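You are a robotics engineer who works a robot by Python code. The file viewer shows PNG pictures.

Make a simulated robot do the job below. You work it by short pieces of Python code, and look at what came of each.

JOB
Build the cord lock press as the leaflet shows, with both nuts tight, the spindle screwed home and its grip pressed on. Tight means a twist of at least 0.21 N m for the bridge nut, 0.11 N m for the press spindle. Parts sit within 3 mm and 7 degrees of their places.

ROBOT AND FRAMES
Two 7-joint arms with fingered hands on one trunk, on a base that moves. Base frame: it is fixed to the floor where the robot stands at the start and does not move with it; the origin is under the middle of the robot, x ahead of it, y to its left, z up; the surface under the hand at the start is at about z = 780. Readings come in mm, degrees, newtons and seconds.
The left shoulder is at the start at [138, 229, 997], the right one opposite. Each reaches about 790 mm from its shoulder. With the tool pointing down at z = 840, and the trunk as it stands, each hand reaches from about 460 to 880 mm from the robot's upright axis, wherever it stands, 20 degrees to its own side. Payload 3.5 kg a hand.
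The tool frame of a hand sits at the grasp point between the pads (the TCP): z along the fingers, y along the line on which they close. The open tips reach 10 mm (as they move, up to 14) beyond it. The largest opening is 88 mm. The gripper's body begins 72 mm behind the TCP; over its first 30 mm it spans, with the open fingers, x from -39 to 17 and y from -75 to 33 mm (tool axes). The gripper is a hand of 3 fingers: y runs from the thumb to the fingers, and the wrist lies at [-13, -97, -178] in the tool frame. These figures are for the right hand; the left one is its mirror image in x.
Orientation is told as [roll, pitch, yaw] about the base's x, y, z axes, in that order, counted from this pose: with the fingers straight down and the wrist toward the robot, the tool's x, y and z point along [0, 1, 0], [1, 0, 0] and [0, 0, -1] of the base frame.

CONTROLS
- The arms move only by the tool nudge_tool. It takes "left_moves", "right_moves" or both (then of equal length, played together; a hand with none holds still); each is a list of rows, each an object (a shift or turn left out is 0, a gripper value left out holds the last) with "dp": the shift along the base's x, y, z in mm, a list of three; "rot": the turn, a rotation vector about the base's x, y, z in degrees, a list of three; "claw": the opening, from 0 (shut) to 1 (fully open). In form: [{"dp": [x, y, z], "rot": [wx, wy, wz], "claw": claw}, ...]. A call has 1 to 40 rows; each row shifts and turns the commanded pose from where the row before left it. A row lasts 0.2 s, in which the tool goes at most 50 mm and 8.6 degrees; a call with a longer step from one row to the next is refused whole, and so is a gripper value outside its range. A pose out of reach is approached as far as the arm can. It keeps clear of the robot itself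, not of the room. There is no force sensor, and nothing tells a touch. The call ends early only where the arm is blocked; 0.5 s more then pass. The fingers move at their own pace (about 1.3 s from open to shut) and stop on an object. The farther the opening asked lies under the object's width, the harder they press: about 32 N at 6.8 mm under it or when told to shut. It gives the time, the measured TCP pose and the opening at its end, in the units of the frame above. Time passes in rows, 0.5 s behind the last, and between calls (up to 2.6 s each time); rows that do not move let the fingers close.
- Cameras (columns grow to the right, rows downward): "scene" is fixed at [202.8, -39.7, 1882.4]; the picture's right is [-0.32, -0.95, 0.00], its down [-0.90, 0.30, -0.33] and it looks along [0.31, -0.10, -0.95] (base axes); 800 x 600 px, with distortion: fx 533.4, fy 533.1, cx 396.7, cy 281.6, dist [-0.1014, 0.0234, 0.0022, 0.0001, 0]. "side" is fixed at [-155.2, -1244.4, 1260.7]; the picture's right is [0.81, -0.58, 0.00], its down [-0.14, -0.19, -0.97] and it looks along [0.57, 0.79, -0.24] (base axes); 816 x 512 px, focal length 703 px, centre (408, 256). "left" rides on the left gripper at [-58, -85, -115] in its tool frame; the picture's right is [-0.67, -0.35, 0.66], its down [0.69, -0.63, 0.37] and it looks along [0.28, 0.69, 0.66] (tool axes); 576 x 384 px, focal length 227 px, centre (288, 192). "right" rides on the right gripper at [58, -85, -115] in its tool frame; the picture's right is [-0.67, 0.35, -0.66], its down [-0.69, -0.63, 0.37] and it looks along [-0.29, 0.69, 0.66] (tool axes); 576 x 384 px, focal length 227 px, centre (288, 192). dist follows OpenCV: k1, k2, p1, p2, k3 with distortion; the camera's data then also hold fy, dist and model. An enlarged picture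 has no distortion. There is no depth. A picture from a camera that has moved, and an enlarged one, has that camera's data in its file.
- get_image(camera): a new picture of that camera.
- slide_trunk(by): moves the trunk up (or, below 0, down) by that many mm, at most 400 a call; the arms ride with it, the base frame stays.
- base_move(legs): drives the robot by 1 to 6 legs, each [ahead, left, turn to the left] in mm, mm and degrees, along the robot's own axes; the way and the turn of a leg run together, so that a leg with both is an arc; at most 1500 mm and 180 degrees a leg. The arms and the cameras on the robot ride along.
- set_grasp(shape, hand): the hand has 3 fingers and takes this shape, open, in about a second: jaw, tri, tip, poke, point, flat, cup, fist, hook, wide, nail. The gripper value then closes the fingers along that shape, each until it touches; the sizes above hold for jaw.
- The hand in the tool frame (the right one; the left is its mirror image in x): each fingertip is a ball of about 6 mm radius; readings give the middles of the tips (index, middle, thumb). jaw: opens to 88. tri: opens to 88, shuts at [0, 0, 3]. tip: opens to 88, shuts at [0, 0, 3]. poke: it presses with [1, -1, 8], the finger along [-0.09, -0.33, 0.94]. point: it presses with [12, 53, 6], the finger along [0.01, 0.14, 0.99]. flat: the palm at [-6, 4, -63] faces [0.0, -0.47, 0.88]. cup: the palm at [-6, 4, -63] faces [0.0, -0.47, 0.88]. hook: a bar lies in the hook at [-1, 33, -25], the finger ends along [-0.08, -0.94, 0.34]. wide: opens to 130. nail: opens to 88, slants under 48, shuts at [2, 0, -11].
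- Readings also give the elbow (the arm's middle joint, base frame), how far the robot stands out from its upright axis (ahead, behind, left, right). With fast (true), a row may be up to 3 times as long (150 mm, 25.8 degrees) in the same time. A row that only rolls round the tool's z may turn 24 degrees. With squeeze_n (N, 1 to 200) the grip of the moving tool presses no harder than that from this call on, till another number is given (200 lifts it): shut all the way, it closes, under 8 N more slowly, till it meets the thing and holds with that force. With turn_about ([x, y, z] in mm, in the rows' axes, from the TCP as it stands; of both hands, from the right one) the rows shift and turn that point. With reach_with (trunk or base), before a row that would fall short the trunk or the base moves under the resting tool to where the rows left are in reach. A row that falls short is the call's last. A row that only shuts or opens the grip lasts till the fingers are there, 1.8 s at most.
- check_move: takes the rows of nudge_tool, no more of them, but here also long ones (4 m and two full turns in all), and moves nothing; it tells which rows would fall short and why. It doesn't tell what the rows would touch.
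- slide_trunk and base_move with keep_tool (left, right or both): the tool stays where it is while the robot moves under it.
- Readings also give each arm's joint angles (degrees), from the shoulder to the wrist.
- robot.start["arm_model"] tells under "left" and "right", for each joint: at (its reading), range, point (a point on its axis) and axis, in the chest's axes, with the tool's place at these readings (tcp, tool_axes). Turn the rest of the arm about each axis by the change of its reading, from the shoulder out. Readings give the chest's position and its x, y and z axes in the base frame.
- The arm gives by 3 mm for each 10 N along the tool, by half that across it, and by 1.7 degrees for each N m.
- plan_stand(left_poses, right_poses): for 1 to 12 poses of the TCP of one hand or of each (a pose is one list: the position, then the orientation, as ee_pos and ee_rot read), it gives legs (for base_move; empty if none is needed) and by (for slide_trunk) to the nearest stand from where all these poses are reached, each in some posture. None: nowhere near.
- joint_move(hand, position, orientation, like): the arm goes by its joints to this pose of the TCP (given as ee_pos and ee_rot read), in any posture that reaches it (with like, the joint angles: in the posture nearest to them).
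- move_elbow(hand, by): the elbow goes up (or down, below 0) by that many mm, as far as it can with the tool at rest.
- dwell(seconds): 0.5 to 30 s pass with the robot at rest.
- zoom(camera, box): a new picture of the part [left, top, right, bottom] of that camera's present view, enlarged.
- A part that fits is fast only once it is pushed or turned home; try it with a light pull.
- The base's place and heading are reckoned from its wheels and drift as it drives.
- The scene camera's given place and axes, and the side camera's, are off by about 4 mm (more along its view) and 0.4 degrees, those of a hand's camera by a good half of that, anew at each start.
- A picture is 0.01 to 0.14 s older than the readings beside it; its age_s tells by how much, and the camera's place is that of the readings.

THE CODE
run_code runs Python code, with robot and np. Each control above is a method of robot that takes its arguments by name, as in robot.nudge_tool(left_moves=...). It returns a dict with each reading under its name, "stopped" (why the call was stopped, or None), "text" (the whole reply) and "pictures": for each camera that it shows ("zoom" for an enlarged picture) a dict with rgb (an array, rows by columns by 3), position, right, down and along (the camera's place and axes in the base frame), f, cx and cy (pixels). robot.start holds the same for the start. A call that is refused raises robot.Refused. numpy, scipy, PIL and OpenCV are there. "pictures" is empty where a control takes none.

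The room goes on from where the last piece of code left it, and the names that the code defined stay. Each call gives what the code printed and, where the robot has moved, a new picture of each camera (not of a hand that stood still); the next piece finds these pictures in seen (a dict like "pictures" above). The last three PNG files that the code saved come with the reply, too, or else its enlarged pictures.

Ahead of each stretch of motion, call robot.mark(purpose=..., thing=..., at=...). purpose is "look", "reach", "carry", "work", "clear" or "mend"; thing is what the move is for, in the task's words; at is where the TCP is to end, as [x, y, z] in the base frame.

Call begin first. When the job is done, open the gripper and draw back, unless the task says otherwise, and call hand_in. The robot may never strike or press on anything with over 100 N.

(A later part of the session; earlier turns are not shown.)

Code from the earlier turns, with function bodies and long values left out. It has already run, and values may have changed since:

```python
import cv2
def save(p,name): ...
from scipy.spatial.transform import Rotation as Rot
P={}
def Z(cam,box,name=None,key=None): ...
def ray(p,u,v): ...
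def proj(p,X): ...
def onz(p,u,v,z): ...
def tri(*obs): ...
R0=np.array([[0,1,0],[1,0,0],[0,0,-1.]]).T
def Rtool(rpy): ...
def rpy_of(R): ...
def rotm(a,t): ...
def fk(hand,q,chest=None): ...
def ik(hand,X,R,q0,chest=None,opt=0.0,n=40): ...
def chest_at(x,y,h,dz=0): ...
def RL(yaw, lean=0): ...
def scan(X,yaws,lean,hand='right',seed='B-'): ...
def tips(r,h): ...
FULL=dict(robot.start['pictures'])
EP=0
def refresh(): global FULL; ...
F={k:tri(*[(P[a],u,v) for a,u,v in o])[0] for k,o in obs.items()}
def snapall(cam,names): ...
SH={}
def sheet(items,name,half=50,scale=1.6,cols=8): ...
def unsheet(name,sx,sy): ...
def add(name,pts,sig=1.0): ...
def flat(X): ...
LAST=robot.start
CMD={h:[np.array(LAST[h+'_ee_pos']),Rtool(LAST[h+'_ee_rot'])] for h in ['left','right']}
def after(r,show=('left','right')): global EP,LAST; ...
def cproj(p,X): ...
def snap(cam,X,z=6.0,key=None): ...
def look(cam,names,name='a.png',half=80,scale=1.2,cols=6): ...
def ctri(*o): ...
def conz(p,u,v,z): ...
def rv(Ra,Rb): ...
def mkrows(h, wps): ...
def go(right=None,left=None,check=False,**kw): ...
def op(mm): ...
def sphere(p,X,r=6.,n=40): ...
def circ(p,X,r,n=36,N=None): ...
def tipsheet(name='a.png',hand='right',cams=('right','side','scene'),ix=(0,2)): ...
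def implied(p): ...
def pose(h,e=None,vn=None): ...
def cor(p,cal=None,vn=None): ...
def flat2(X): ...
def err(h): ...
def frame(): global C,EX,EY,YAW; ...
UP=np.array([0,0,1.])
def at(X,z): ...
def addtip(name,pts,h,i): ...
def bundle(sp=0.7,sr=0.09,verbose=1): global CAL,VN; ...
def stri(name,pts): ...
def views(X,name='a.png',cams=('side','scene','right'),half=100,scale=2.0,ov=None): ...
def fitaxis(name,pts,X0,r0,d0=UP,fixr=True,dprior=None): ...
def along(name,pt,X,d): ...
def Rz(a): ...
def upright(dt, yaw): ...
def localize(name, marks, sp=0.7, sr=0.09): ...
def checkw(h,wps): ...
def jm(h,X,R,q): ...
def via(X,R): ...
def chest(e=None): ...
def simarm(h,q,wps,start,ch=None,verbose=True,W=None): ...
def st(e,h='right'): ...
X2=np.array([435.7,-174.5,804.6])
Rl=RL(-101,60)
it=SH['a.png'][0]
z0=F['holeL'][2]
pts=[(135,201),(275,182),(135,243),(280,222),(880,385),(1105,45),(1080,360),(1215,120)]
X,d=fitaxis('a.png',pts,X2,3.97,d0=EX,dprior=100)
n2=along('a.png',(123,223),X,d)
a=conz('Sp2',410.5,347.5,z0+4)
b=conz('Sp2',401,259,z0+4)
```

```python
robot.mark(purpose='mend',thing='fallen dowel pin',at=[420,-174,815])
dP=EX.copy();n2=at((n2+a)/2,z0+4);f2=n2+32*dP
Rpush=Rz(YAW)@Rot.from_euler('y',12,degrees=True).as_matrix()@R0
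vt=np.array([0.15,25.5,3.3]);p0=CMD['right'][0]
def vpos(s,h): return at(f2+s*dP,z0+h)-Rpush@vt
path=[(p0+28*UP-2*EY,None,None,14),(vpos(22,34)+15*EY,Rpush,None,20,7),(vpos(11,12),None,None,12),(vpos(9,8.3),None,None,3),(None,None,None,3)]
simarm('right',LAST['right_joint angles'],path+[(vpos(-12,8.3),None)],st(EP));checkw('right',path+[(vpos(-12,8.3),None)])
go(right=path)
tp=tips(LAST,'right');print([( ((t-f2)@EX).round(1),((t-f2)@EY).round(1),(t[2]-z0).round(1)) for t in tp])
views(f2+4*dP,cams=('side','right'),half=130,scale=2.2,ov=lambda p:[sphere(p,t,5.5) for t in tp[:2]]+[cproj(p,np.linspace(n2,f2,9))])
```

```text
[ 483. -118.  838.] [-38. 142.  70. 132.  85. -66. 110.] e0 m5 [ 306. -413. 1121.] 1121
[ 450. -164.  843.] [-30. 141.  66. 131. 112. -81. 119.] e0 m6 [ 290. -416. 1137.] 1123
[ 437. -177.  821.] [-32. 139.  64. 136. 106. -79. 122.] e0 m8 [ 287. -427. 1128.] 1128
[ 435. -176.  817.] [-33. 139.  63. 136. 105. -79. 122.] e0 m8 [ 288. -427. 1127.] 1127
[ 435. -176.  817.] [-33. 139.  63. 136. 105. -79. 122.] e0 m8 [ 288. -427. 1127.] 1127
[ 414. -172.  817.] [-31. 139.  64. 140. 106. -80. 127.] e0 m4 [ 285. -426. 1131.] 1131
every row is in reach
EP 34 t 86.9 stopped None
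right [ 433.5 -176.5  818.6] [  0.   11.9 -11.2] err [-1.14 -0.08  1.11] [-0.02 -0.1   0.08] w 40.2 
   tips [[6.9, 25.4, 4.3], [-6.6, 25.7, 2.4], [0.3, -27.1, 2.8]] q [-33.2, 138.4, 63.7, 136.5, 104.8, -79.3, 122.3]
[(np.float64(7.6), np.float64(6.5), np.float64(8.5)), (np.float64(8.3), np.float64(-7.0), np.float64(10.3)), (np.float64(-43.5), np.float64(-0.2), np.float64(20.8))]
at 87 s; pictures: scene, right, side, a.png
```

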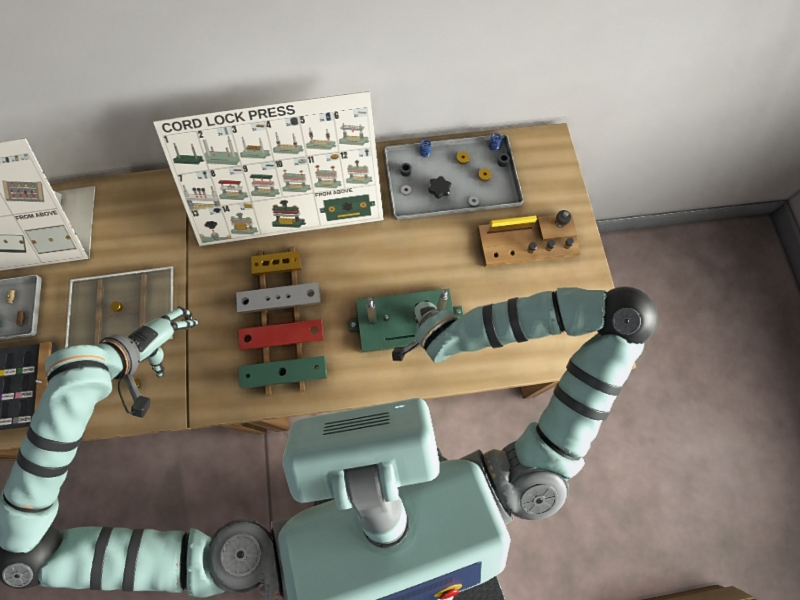

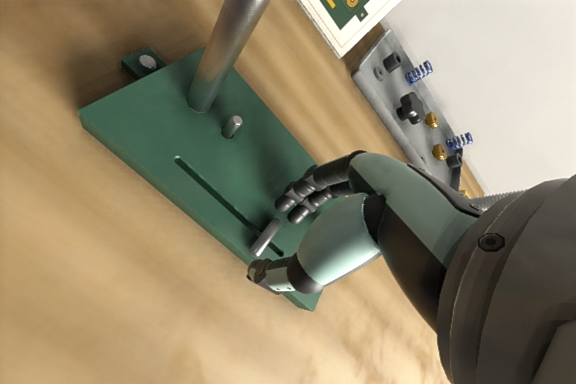

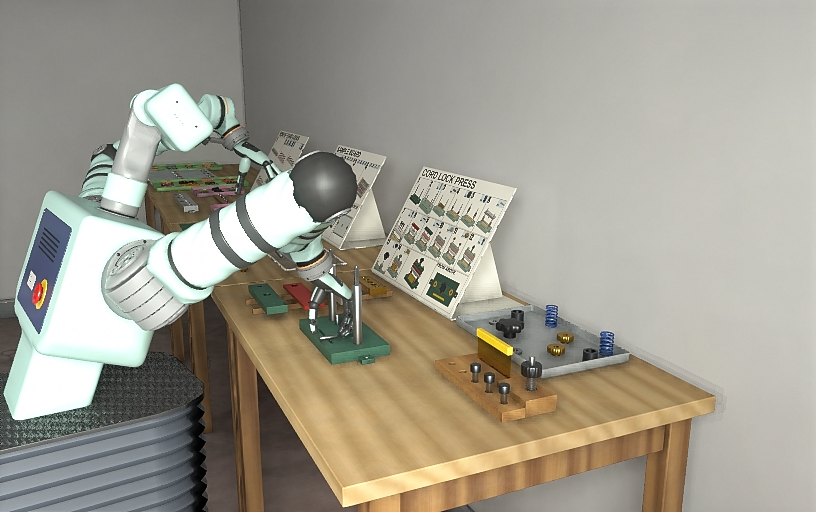

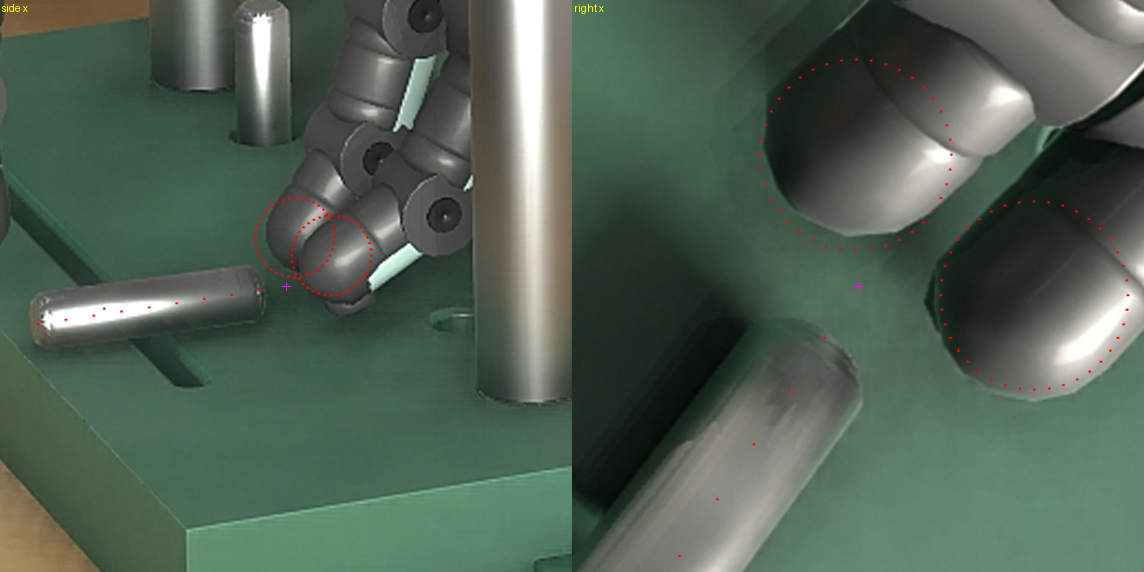

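```python
p0=CMD['right'][0]
go(right=[(p0-1.5*UP-2*dP,None,None,3),(p0-1.5*UP-17.5*dP,None,None,2.6),(None,None,None,3)])
views(n2+4*dP,cams=('side','right'),half=130,scale=2.2,ov=lambda p:[cproj(p,np.linspace(n2-15*dP,f2-15*dP,9))])
```

```text
EP 35 t 88.7 stopped None
right [ 417.7 -173.3  816.6] [  0.   11.9 -11.2] err [ 0.22 -0.3   0.61] [-0.02 -0.1   0.08] w 40.2 
   tips [[6.9, 25.4, 4.3], [-6.6, 25.7, 2.4], [0.3, -27.1, 2.8]] q [-33.5, 138.4, 64.8, 139.7, 104.5, -80.7, 126.2]
at 89 s; pictures: scene, right, side, a.png
```

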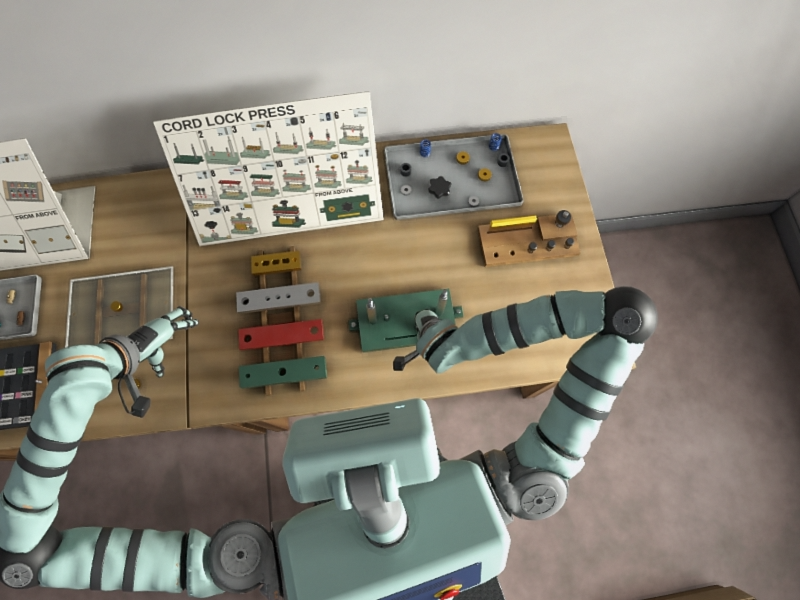

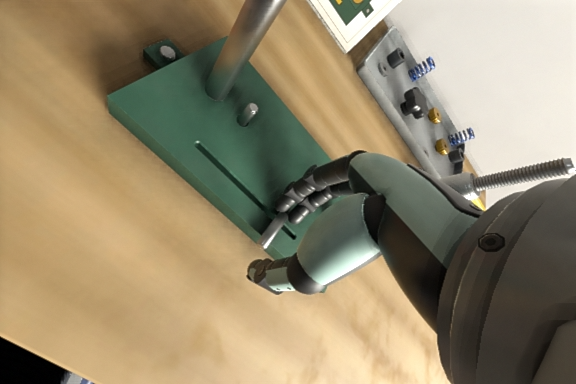

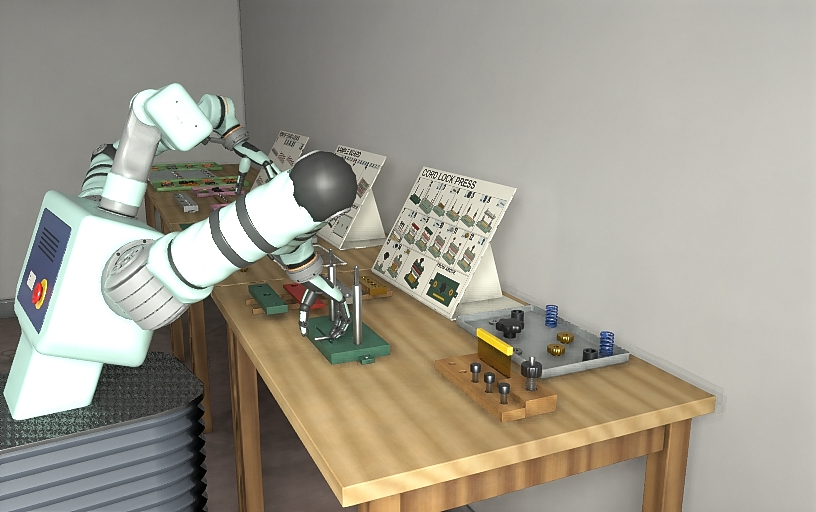

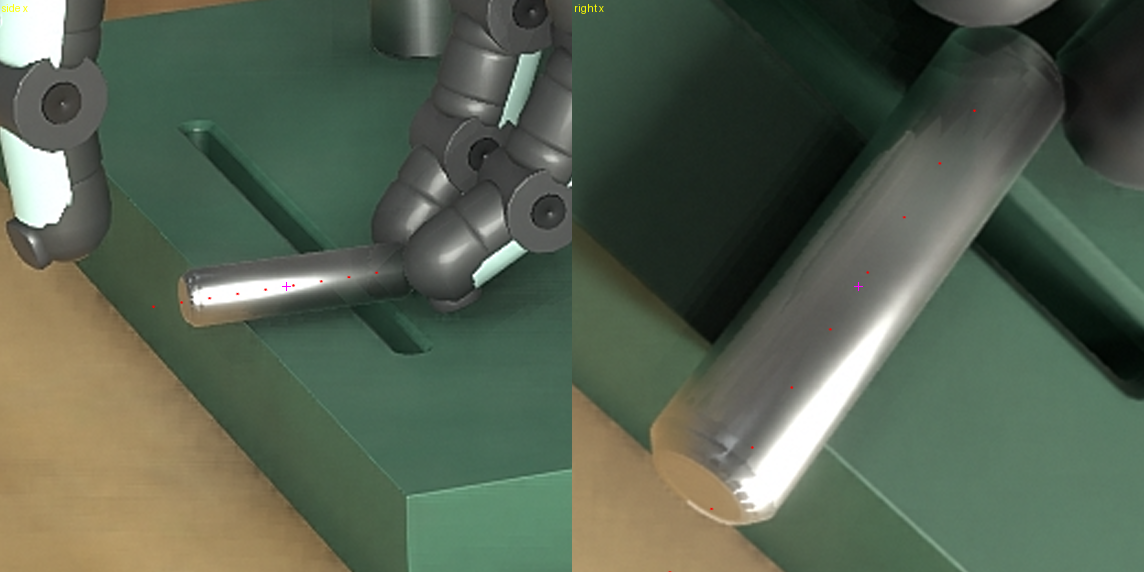

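```python
def occl(h,q,X,cam='side'):
    x,r,pts,_=fk(h,q,chest());O=np.array(FULL[cam]['position']);D=np.array(X)-O;D/=np.linalg.norm(D)
    ch=[pts[1],pts[3],pts[5],pts[6]];s=np.vstack([np.linspace(a,b,12) for a,b in zip(ch[:-1],ch[1:])])
    return np.linalg.norm(np.cross(s-O,D),axis=1).min().round()
p0=CMD['right'][0]
go(right=[(p0-4.8*dP,None,None,2.4),(None,None,None,3)])
views(n2+4*dP,cams=('side','right'),half=130,scale=2.2,ov=lambda p:[cproj(p,np.linspace(n2-15*dP,f2-15*dP,9))])
p0=CMD['right'][0]
OUT=[(p0+5*dP+2*UP,None,None,4),(p0+10*dP+40*UP,None,None,20),(np.array([455,-165,965.]),RL(-5,0),None,42),(np.array([520,-290,965.]),RL(10,0),None,45),(np.array([600,-400,930.]),RL(25,0),None,45)]
o=simarm('right',LAST['right_joint angles'],OUT,st(EP));print(occl('right',o[-1][0],F['holeR']+20*UP),occl('right',o[-1][0],n2))
```

```text
EP 36 t 89.5 stopped None
right [ 412.7 -172.7  815.3] [  0.   11.8 -11.2] err [-0.07 -0.64 -0.69] [-0.04 -0.2   0.08] w 40.2 
   tips [[6.9, 25.4, 4.3], [-6.6, 25.7, 2.4], [0.3, -27.1, 2.8]] q [-33.0, 138.5, 64.7, 140.7, 104.7, -80.9, 127.2]
[ 418. -173.  818.] [-33. 138.  65. 140. 105. -81. 126.] e0 m4 [ 285. -429. 1128.] 1128
[ 423. -174.  856.] [-28. 136.  67. 137. 115. -85. 121.] e0 m7 [ 270. -435. 1136.] 1132
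[ 455. -165.  965.] [-18. 135.  75. 128. 123. -93. 111.] e0 m12 [ 247. -435. 1155.] 1139
[ 520. -290.  965.] [-29. 117.  74. 114. 119. -80.  60.] e0 m30 [ 205. -498. 1093.] 1093
[ 600. -400.  930.] [-42. 121.  70.  82. 138. -67.   4.] e0 m24 [ 231. -491. 1086.] 1086
134.0 135.0
at 90 s; pictures: scene, right, side, a.png
```

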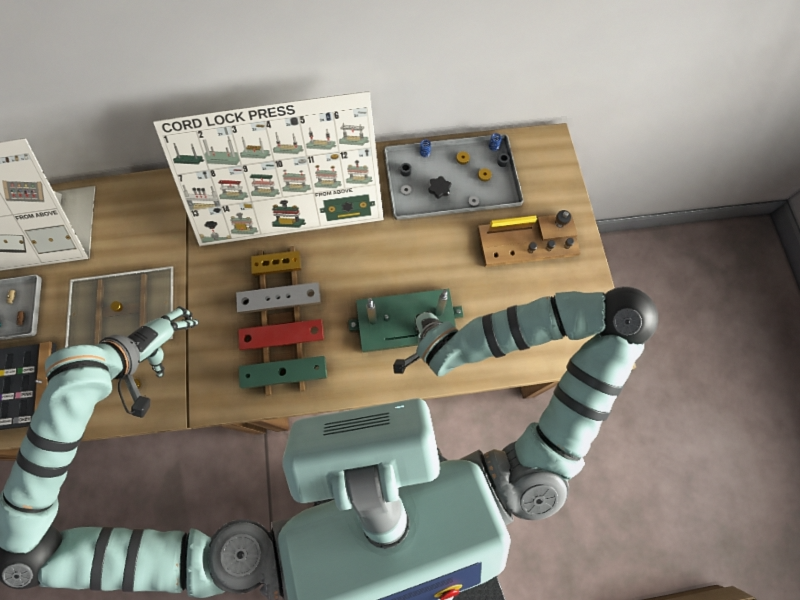

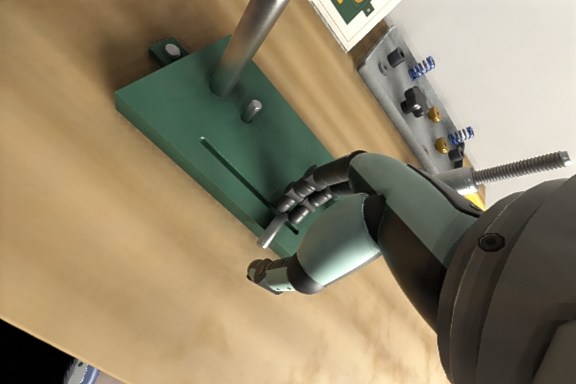

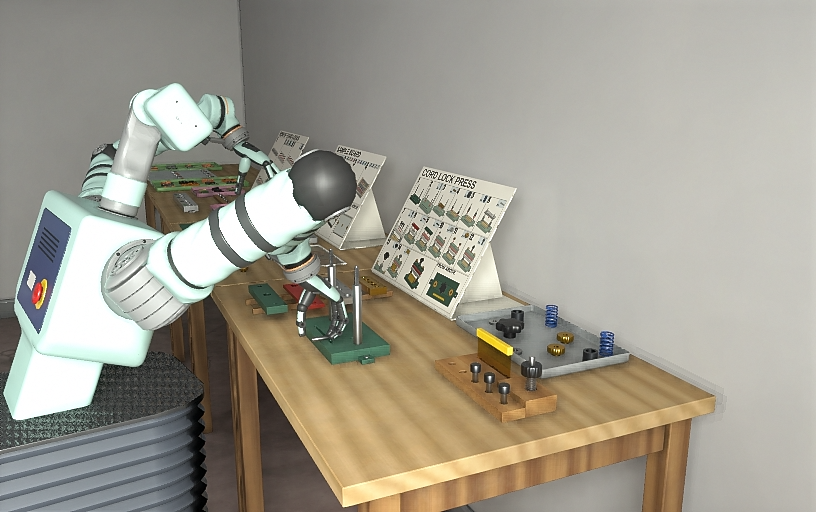

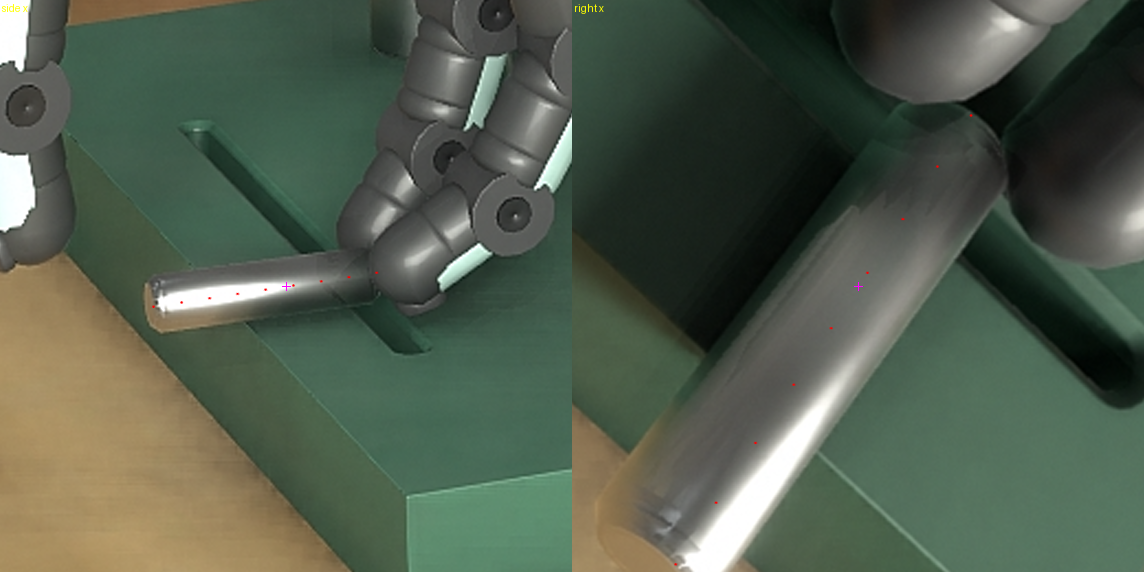

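```python
robot.mark(purpose='clear',thing='fallen dowel pin',at=[600,-400,930])
go(right=OUT)
views(n2-2*dP,cams=('side','scene','left'),half=100,scale=2.1,ov=lambda p:[cproj(p,np.linspace(n2-15*dP,f2-15*dP,9))])
```

```text
EP 37 t 93.6 stopped None
right [ 599.4 -399.   928. ] [-0.2 -0.1 24.9] err [-0.6  1.  -2. ] [-0.14 -0.18 -0.1 ] w 40.2 
   tips [[6.9, 25.4, 4.3], [-6.6, 25.7, 2.4], [0.3, -27.1, 2.8]] q [-38.4, 120.7, 65.8, 83.7, 137.7, -66.0, 4.4]
at 94 s; pictures: scene, right, side, a.png
```

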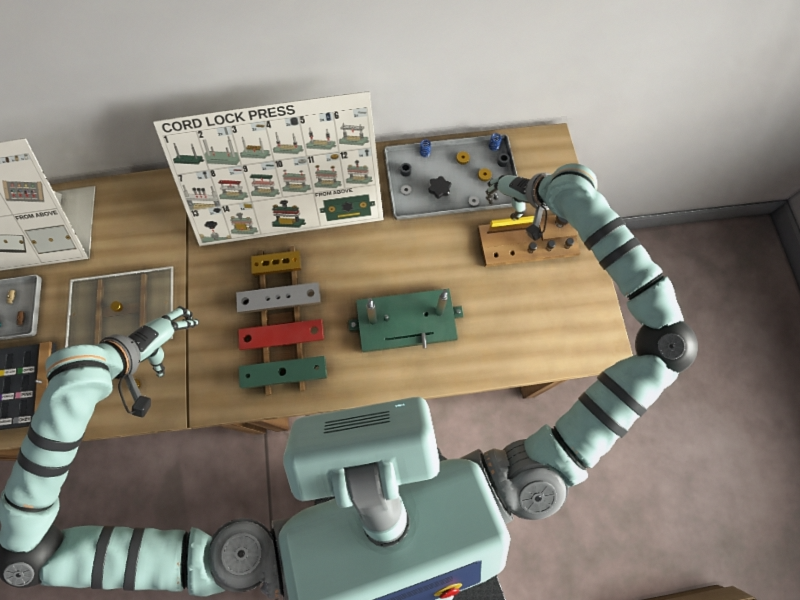

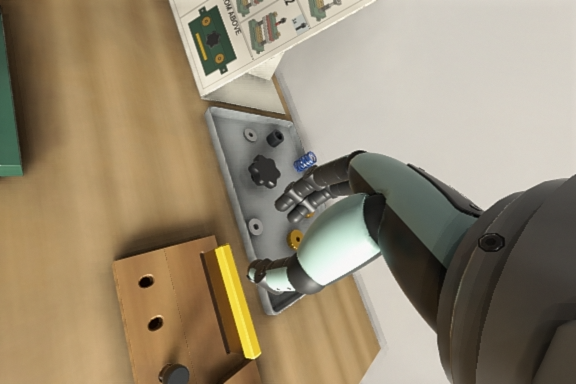

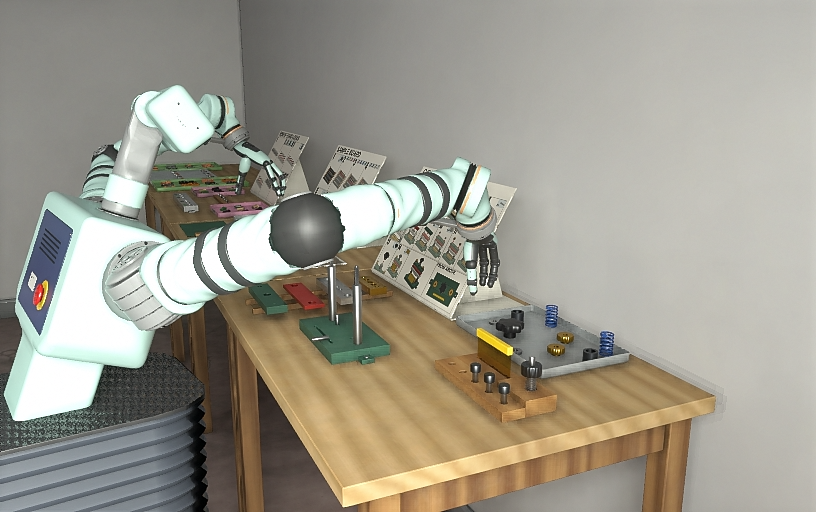

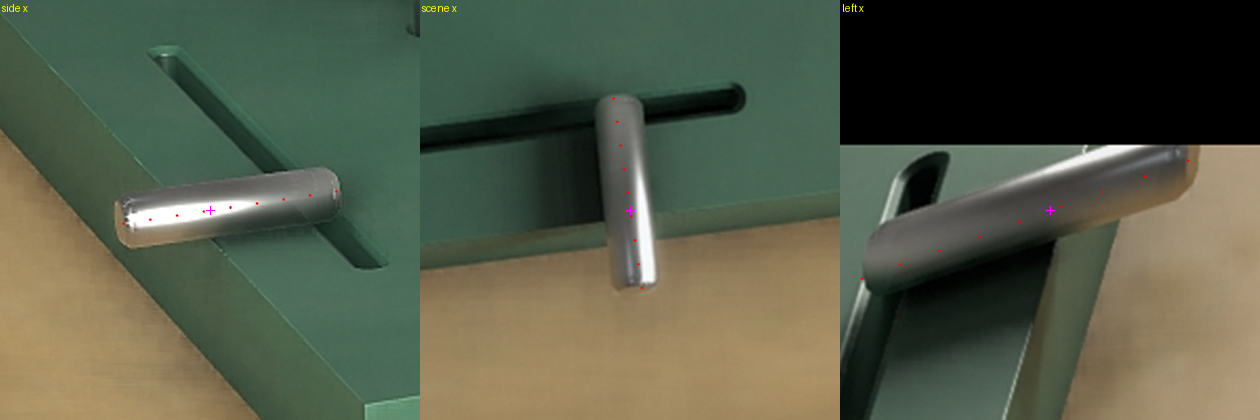

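```python
X,d=fitaxis('a.png',[(595,110),(612,280),(642,105),(658,275),(135,193),(325,167),(130,248),(330,221)],n2+1*dP,3.97,d0=EX,dprior=100)
c2=(along('a.png',(635,288),X,d)+along('a.png',(618,96),X,d))/2;en=(c2-16*d+along('a.png',(121,223),X,d))/2;dP=at(d,0)/np.linalg.norm(d[:2]);yP=np.degrees(np.arctan2(dP[1],dP[0]));print(en,yP,'overhang',-59.8-(en-C)@EX)
fs=dict(FULL['scene'],cam='scene',ep=EP)
for n,(u,v),z in [('brL',(257,264),806),('brR',(295,260),806),('gyL',(246,300),804),('gyR',(311,292),804),('gy1',(268,298),804),('gy2',(279,297),804),('gy3',(289,295),804),('rdL',(247,339),800),('rdR',(314,330),800),('gnL',(247,376),804),('gnR',(317,367),804),('gnM',(282,372),804)]:
    F[n]=conz(fs,u,v,z)
pl=['brL','brR','gyL','gyR','gy1','gy2','gy3','rdL','rdR','gnL','gnR','gnM']
look('scene',pl,'a.png',half=50,scale=2);look('side',pl,'b.png',half=50,scale=2);look('left',pl,'c.png',half=70,scale=1.43)
```

```text
axis [ 419.253 -173.078  804.535] [ 0.98  -0.2   -0.001] tilt 90.0 r 3.87 res [-0.65  0.59  0.7  -0.76  0.15 -0.15 -0.22  0.23]
[ 403.563 -169.879  804.547] -11.525798276457992 overhang 12.598275938564043
at 94 s; pictures: a.png, b.png, c.png
```

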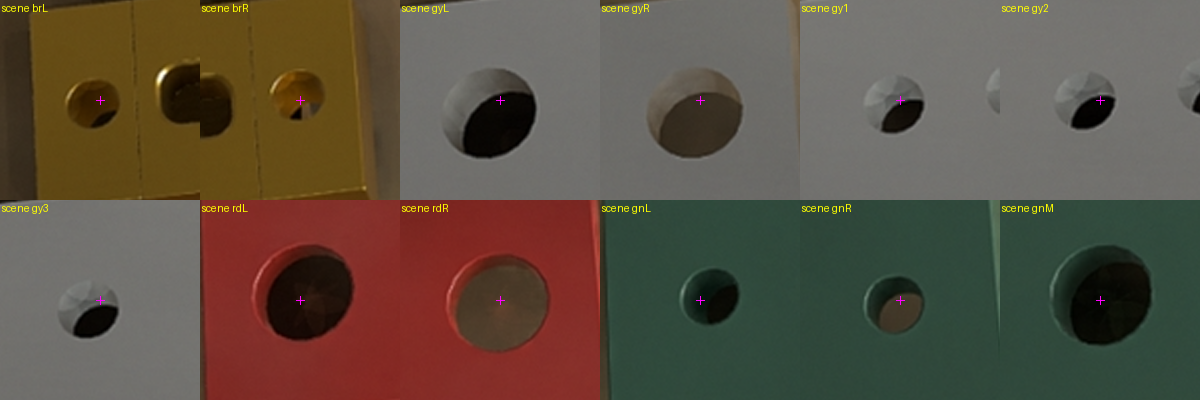

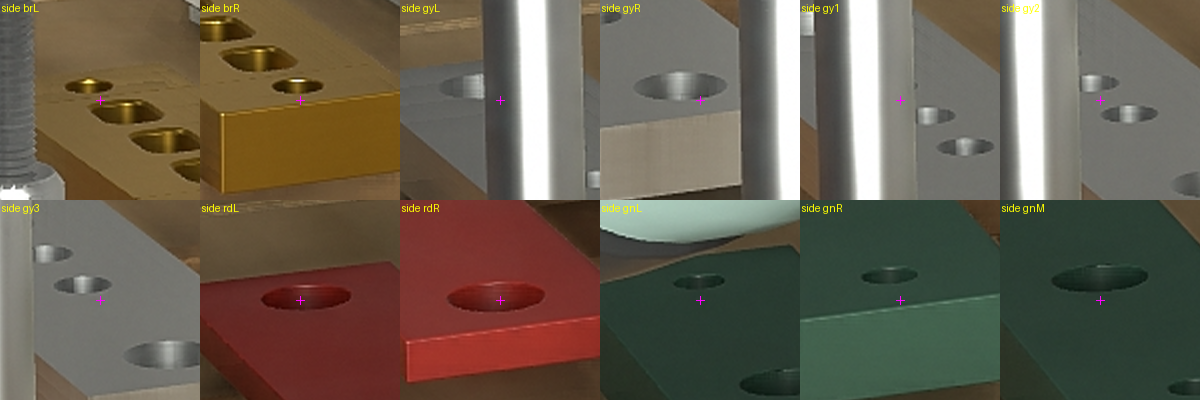

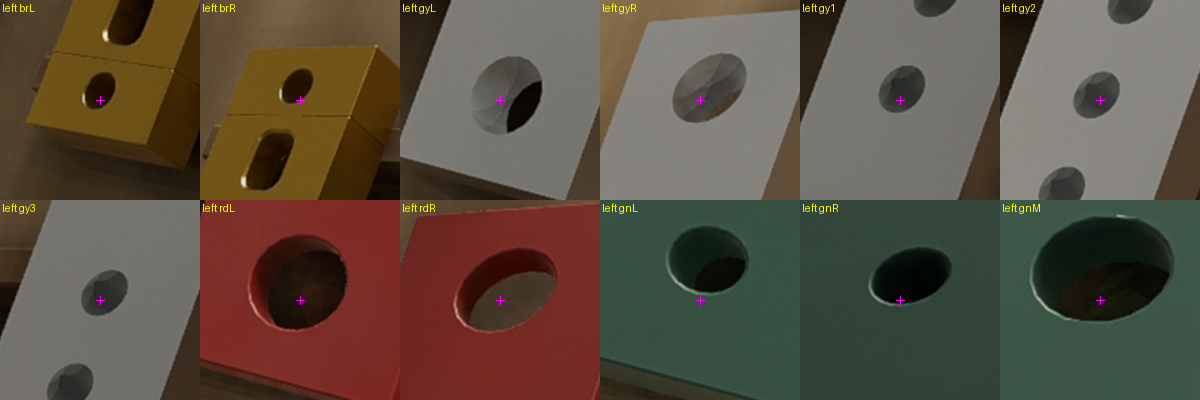

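```python
add('a.png',[(92.5,104),(297,94.5),(489,113),(694,112.5),(894,104),(1085,100.5),(88,309),(302.5,292.5),(497.5,303),(709,296.5),(894,305),(1100.5,295.5)],sig=0.8)
add('b.png',[(88,86),(297,86),(681,85.5),(83,284.5),(306,297.5),(496,296.5),(699,281),(889,275),(1100,278)],sig=0.8)
add('c.png',[(98.5,90),(296,86),(506,95),(710,88),(902,89),(1097,95),(105,292.5),(298,283),(505,290),(707.5,260),(909.5,276),(1102.5,269)],sig=1.2)
bundle(verbose=1)
for n in pl: print(n,F[n])
for a,b in [('brL','brR'),('gyL','gyR'),('rdL','rdR'),('gnL','gnR'),('gy1','gy3'),('postL','postR'),('holeL','holeR')]:
    v=F[a]-F[b];print(a,np.linalg.norm(v).round(2),np.degrees(np.arctan2(-v[0],v[1])).round(2))
z0=F['holeL'][2]
ps=P['v_scene'];sheet([(P['v_side'],cproj(P['v_side'],n2-2*EX),'x x'),(ps,cproj(ps,n2-2*EX),'x x')],'a.png',half=100,scale=2.1)
a=conz(*unsheet('a.png',635,288)[:3],z0+4);b=conz(*unsheet('a.png',618,96)[:3],z0+4);dP=(b-a)/np.linalg.norm(b-a);en=(a+b)/2-16*dP;yP=np.degrees(np.arctan2(dP[1],dP[0]));print(en,yP)
```

```text
scene [-0.99  0.31  2.71  0.23  0.09 -0.07]
side [-2.66  1.63  1.35 -0.09  0.16 -0.09]
left [ 0.19  1.58 -2.02 -0.13  0.09 -0.09]
right [ 1.27 -1.4  -2.56  0.13  0.02 -0.13]
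('left', 0) [-0.21 -0.7  -0.23 -0.02  0.03 -0.06]
('left', 2) [ 0.23 -0.16  0.3  -0.04 -0.03  0.07]
('left', 4) [-0.04 -0.   -0.01  0.    0.   -0.  ]
('left', 37) [ 0.32  0.83 -0.1   0.03  0.01  0.01]
('right', 0) [-0.35  0.11 -0.24 -0.   -0.1   0.  ]
('right', 1) [ 0.34 -0.6  -1.85 -0.05  0.1  -0.02]
('right', 2) [ 0.14  0.52  0.09  0.02 -0.01 -0.03]
('right', 4) [-1.01  0.1   1.48  0.03  0.02  0.03]
('right', 7) [ 0.46 -0.3   0.71 -0.02 -0.01  0.02]
('right', 16) [ 0.06  0.1  -0.22 -0.03  0.04  0.02]
scene 0 [('cFL', [-0.3, -2.9])]
holeL [ 488.25 -114.48  800.79]
holeR [ 471.9  -196.79  800.8 ]
pin2 [ 543.89 -424.71  818.02]
postL [493.75 -86.98 944.61]
postR [ 466.42 -224.28  944.62]
brL [692.283 114.415 809.411]
brR [676.042  32.232 809.206]
gyL [619.622 157.482 807.209]
gyR [592.277  20.358 807.1  ]
gy1 [610.316 110.413 806.98 ]
gy2 [606.067  88.889 806.919]
gy3 [601.679  67.383 807.167]
rdL [541.267 173.267 800.949]
rdR [513.876  36.169 800.908]
gnL [462.972 188.937 809.019]
gnR [435.561  51.756 808.776]
gnM [449.191 120.386 808.792]
brL 83.77 -11.18
gyL 139.82 -11.28
rdL 139.81 -11.3
gnL 139.89 -11.3
gy1 43.89 -11.35
postL 139.99 -11.26
holeL 83.91 -11.23
[ 403.929 -169.007  804.789] -14.674489661577935
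at 94 s; pictures: a.png
```

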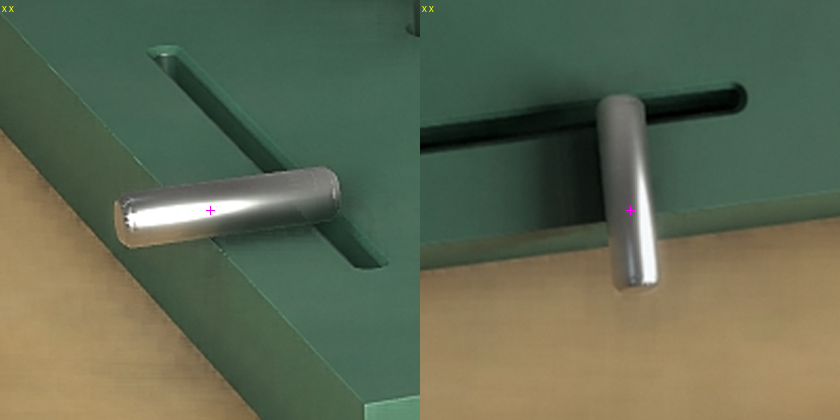

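```python
robot.mark(purpose='mend',thing='fallen dowel pin',at=[408,-170,806])
r=robot.set_grasp(shape='tri',hand='left');after(r,['left'])
Rl=RL(yP-90+2,62)
G=at(en+7.2*dP,z0+4.4)-Rl@np.array([0,-2.0,3.0]);A1=G-17*dP+2*UP
path=[(np.array([440,50,905.]),RL(-72,20),op(40),45),(A1-12*dP+22*UP+15*EY,RL(yP-86,56),op(26),40),(A1,Rl,None,8,3),(None,None,None,4)]
o=simarm('left',LAST['left_joint angles'],path,st(EP,'left'))
if go(left=path,check=True):
    go(left=path)
    tp=tips(LAST,'left')
    views(en,cams=('side','left','scene'),half=130,scale=1.6,ov=lambda p:[cproj(p,np.linspace(en,en+32*dP,9))]+[sphere(p,t,5.6) for t in tp])
```

```text
EP 38 t 94.5 stopped None
left [ 499.7  249.5 1011.3] [  0.    0.1 -45.1] err [-0.3 -0.5  1.3] [ 0.07  0.07 -0.1 ] w 86.1 
   tips [[-7.2, 49.4, 1.9], [6.6, 49.5, 3.4], [-0.4, -49.5, 0.9]] q [105.0, 99.0, -47.3, 113.2, 142.7, -89.7, 29.5]
[440.  50. 905.] [109.  67. -56. 140. 103. -84.  50.] e0 m4 [ 382.  413. 1039.] 1039
[ 383. -150.  831.] [110.  20. -81. 133.  50. -99.  53.] e0 m11 [444. 191. 965.] 965
[ 391. -168.  809.] [107.  18. -87. 129.  38. -96.  50.] e0 m15 [441. 181. 946.] 946
[ 391. -168.  809.] [107.  18. -87. 129.  38. -96.  50.] e0 m15 [441. 181. 946.] 946
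17 rows: every row is in reach
EP 39 t 98.9 stopped None
left [ 391.3 -168.   810.2] [  61.7    0.2 -102.7] err [-0.13 -0.11  1.6 ] [ 0.26  0.25 -0.02] w 24.0 
   tips [[-7.4, 18.3, 3.1], [7.1, 19.1, 2.5], [0.5, -19.3, 3.2]] q [106.3, 17.7, -86.1, 129.3, 38.3, -96.3, 48.8]
at 99 s; pictures: scene, left, side, a.png
```

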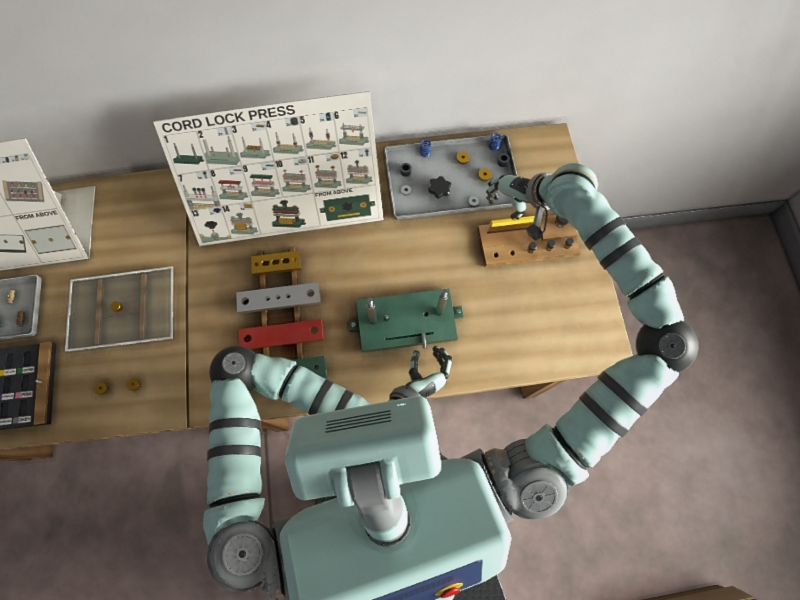

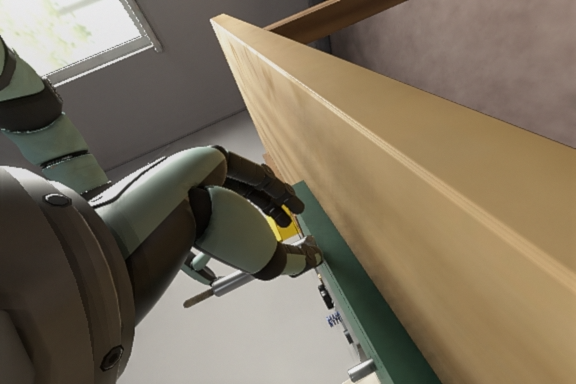

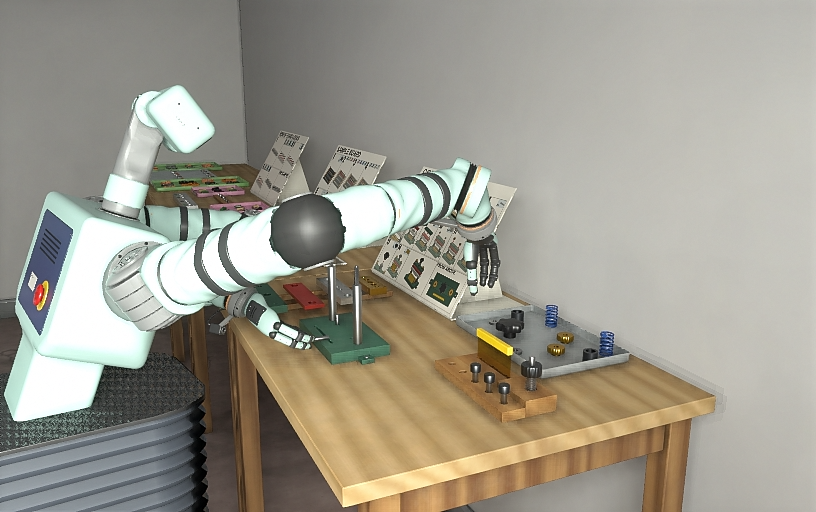

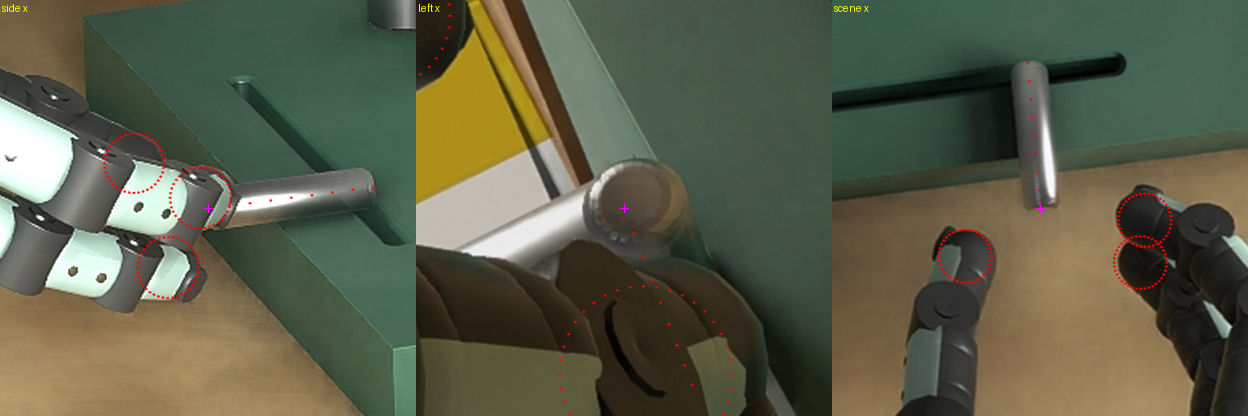

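```python
localize('a.png',[(632,198,en)])
e=err('left');print(e)
G=at(en+6.9*dP,z0+4.6)-Rl@np.array([0,-2.0,3.0])-0.85*e
go(left=[(G-4*dP,None,op(20),5),(G,None,None,2),(None,None,None,4),(None,None,0,4),(None,None,None,4)],squeeze_n=3)
tp=tips(LAST,'left')
views(en+8*dP,cams=('side','left','scene'),half=100,scale=2.1,ov=lambda p:[cproj(p,np.linspace(en,en+32*dP,9))])
for t in tp: print('along',((t-en)@dP).round(1),'radial',(t-en-((t-en)@dP)*dP).round(1))
```

```text
loc ('left', 39) [ 0.3   0.24  0.82  0.   -0.    0.  ] [-0.2  0.2]
[0.17  0.134 2.426]
EP 40 t 101.7 stopped None
left [ 407.8 -172.   807.4] [  61.8    0.2 -102.7] err [0.36 0.24 2.66] [ 0.24  0.15 -0.03] w 5.0 
   tips [[-7.9, 5.7, 2.0], [7.0, 6.1, 2.9], [-0.2, -8.9, 2.0]] q [106.7, 18.9, -87.0, 126.7, 35.9, -91.1, 47.2]
along 2.7 radial [-1.9 -7.4 -5.3]
along 10.6 radial [-2.  -7.6  7.4]
along 5.9 radial [1.8 6.8 1.5]
at 102 s; pictures: scene, left, side, a.png
```

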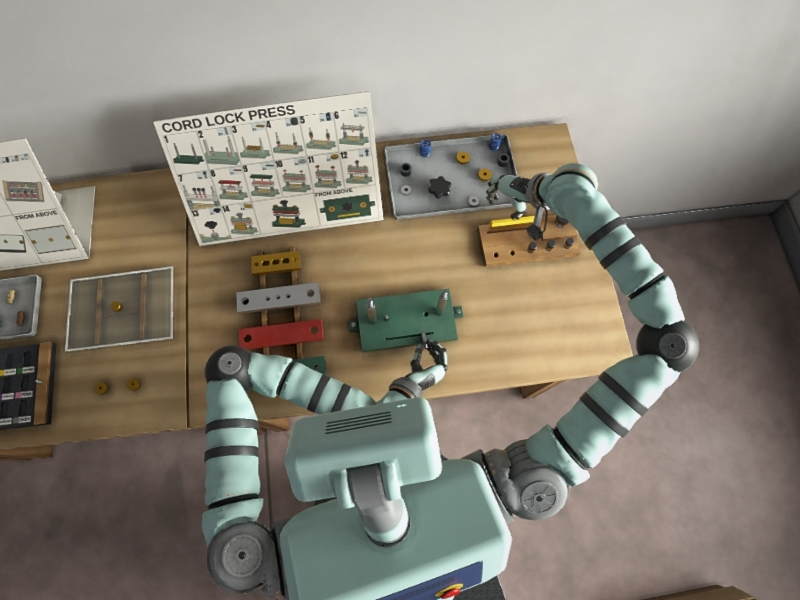

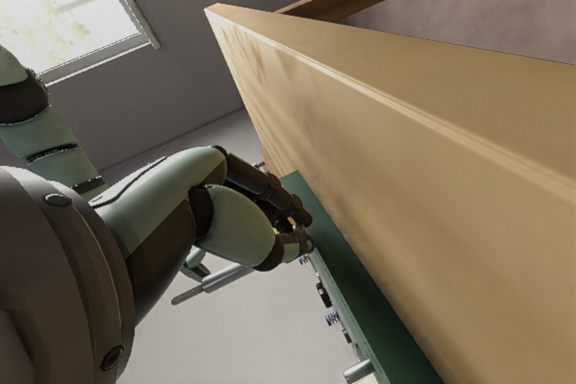

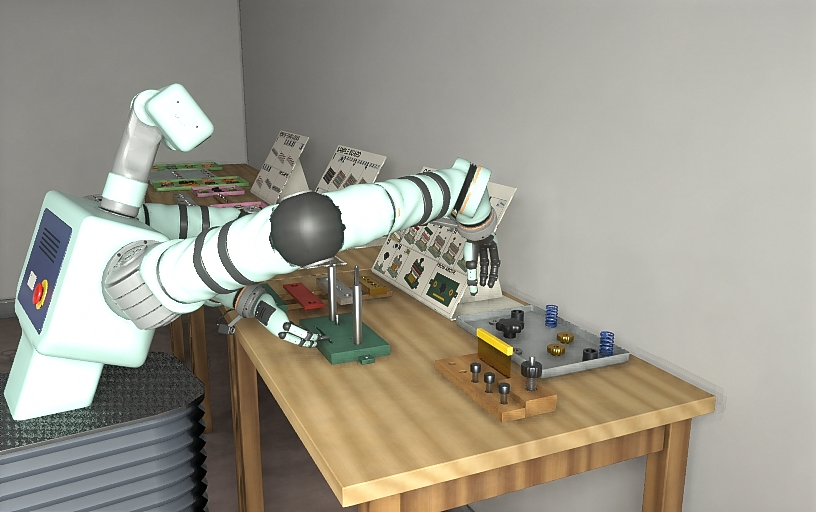

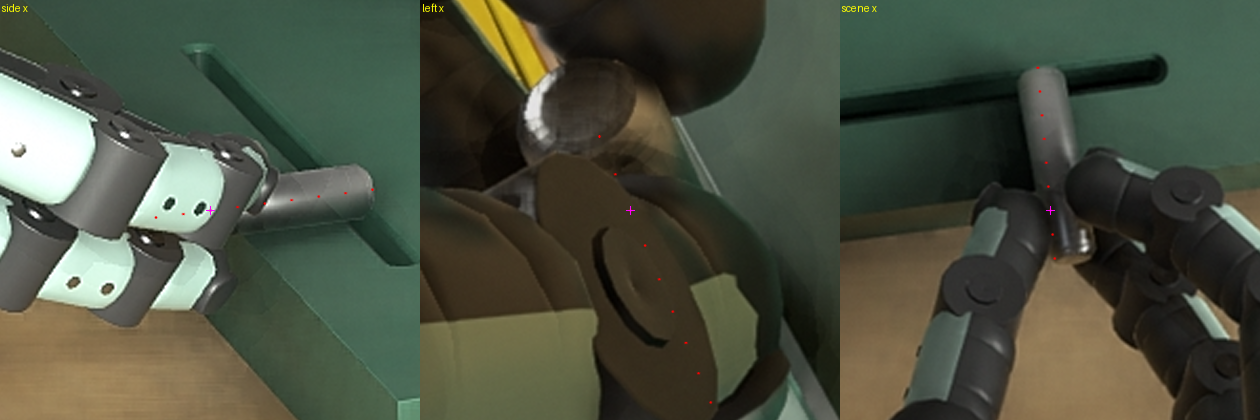

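```python
robot.mark(purpose='mend',thing='fallen dowel pin',at=[472,-196,815])
dtp=np.array([-0.30,0.05,-0.95]);dtp/=np.linalg.norm(dtp);btp=np.array([0,0.3,2.3])-25.5*dtp
Rq=upright(dtp,-18);print(rpy_of(Rq));e=err('left');H=at(F['holeR'],z0+7.5)-Rq@btp-0.6*e;print(H)
p0=CMD['left'][0];a=rv(Rl,Rq);print(np.linalg.norm(a))
def Ri(s): return cv2.Rodrigues(np.radians(a*s))[0]@Rl
path=[(p0+7*UP,None,None,7),(np.array([418,-166,835.]),Ri(0.2),None,14,8.4),(np.array([432,-164,845.]),Ri(0.7),None,14,8.4),(at(H+5*EY-6*EX,842),Rq,None,14,8.4),(H,None,None,5),(None,None,None,4)]
simarm('left',LAST['left_joint angles'],path,st(EP,'left'))
if go(left=path,check=True):
    go(left=path)
    views(F['holeR']+16*UP,cams=('side','left','scene'),half=100,scale=2.1,ov=lambda p:[circ(p,F['holeR'],5.3,20)])
```

```text
[-17.526  -2.873 -18.   ]
[ 471.511 -196.147  834.366]
109.26221662705821
[ 407. -172.  812.] [107.  19. -86. 127.  37. -91.  47.] e0 m17 [443. 186. 951.] 951
[ 418. -166.  835.] [ 103.   18.  -76.  126.   48. -101.   61.] e0 m18 [441. 188. 934.] 934
[ 432. -164.  845.] [  94.   12.  -58.  118.   69. -122.  102.] e0 m26 [426. 172. 886.] 886
[ 467. -190.  842.] [  91.    7.  -50.  104.   73. -120.  119.] e0 m30 [417. 156. 870.] 870
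[ 472. -196.  834.] [  91.    7.  -50.  102.   71. -117.  117.] e0 m30 [414. 153. 867.] 867
[ 472. -196.  834.] [  91.    7.  -50.  102.   71. -117.  117.] e0 m30 [414. 153. 867.] 867
19 rows: every row is in reach
EP 41 t 105.8 stopped None
left [ 471.4 -196.2  836. ] [-17.8  -2.8 -18.1] err [-0.11 -0.05  1.63] [-0.24  0.15 -0.11] w 3.2 
   tips [[-7.9, 5.7, 2.0], [6.8, 5.0, 2.6], [-0.1, -7.6, 2.2]] q [96.9, 11.6, -55.9, 102.7, 73.8, -110.4, 120.4]
at 106 s; pictures: scene, left, side, a.png
```

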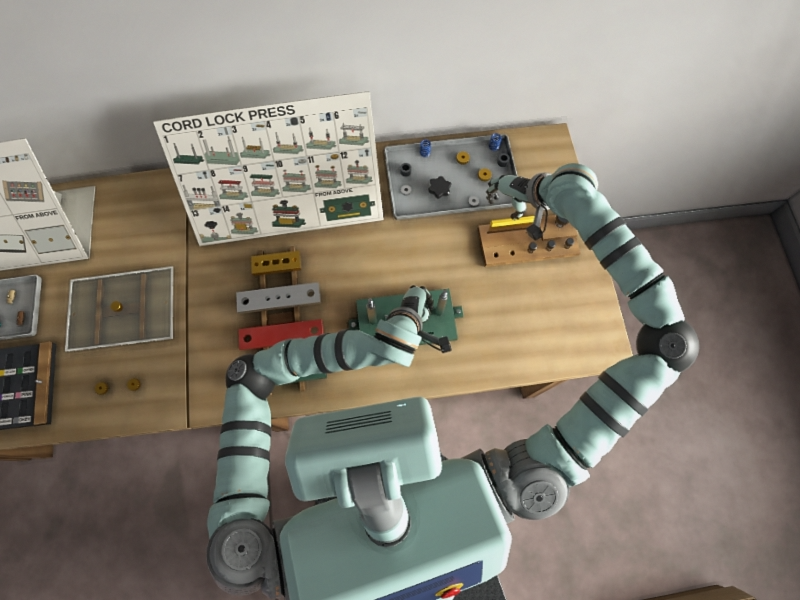

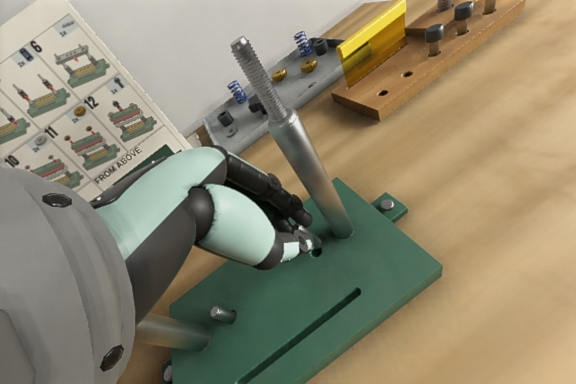

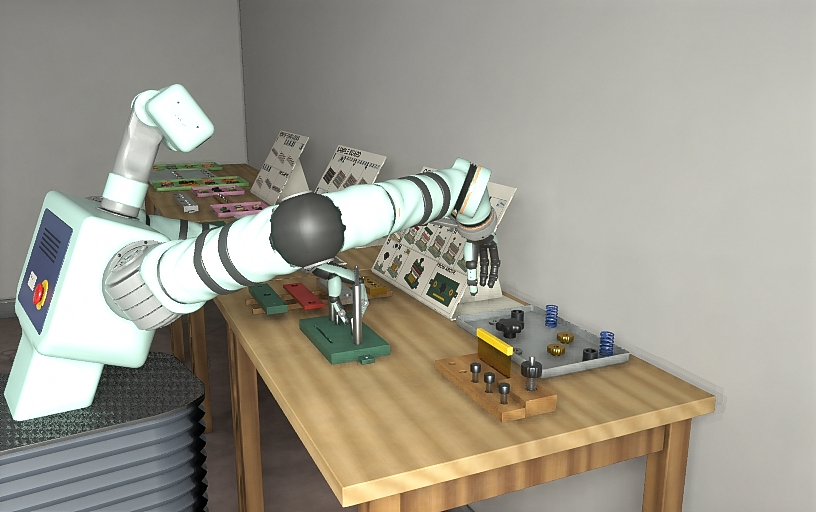

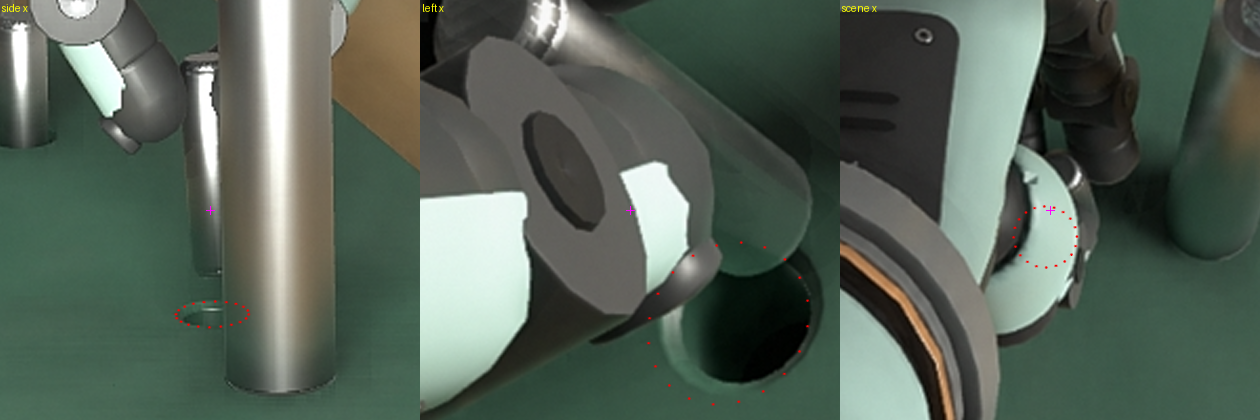

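```python
print(LAST['left_elbow'])
localize('a.png',[(743,315,'holeR')])
b0,r1=stri('a.png',[(748,212),(218,267)]);top,r2=stri('a.png',[(208,60),(490,8)]);print(b0-F['holeR'],r1,top-F['holeR'],r2,np.linalg.norm(top-b0))
X,d=fitaxis('a.png',[(182,75),(192,260),(600,15),(790,155),(1088,175)],b0+(top-b0)*.3,3.97,d0=top-b0,dprior=2)
bot=along('a.png',(218,267),X,d);print(bot-F['holeR'])
Xp,R=pose('left');print(R.T@(bot-Xp),R.T@d,btp,dtp,err('left'))
```

```text
[428.5, 165.7, 901.8]
loc ('left', 41) [ 0.39  0.93  0.17  0.01 -0.    0.  ] [-0.3  0.1]
[-1.126 -4.159  8.825] [0.22, 0.22] [-0.122 -0.435 39.094] [0.04, 0.04] 30.513999222500864
axis [ 471.031 -200.005  818.73 ] [0.045 0.144 0.988] tilt 8.7 r 3.93 res [-0.02 -0.   -0.35  0.01  0.33]
[-1.287 -4.542  8.854]
[ 2.271 -0.527 27.126] [-0.158  0.046 -0.986] [ 7.669 -0.978 26.586] [-0.301  0.05  -0.952] [0.279 0.877 1.806]
at 106 s; pictures: none, as the robot has not moved
```

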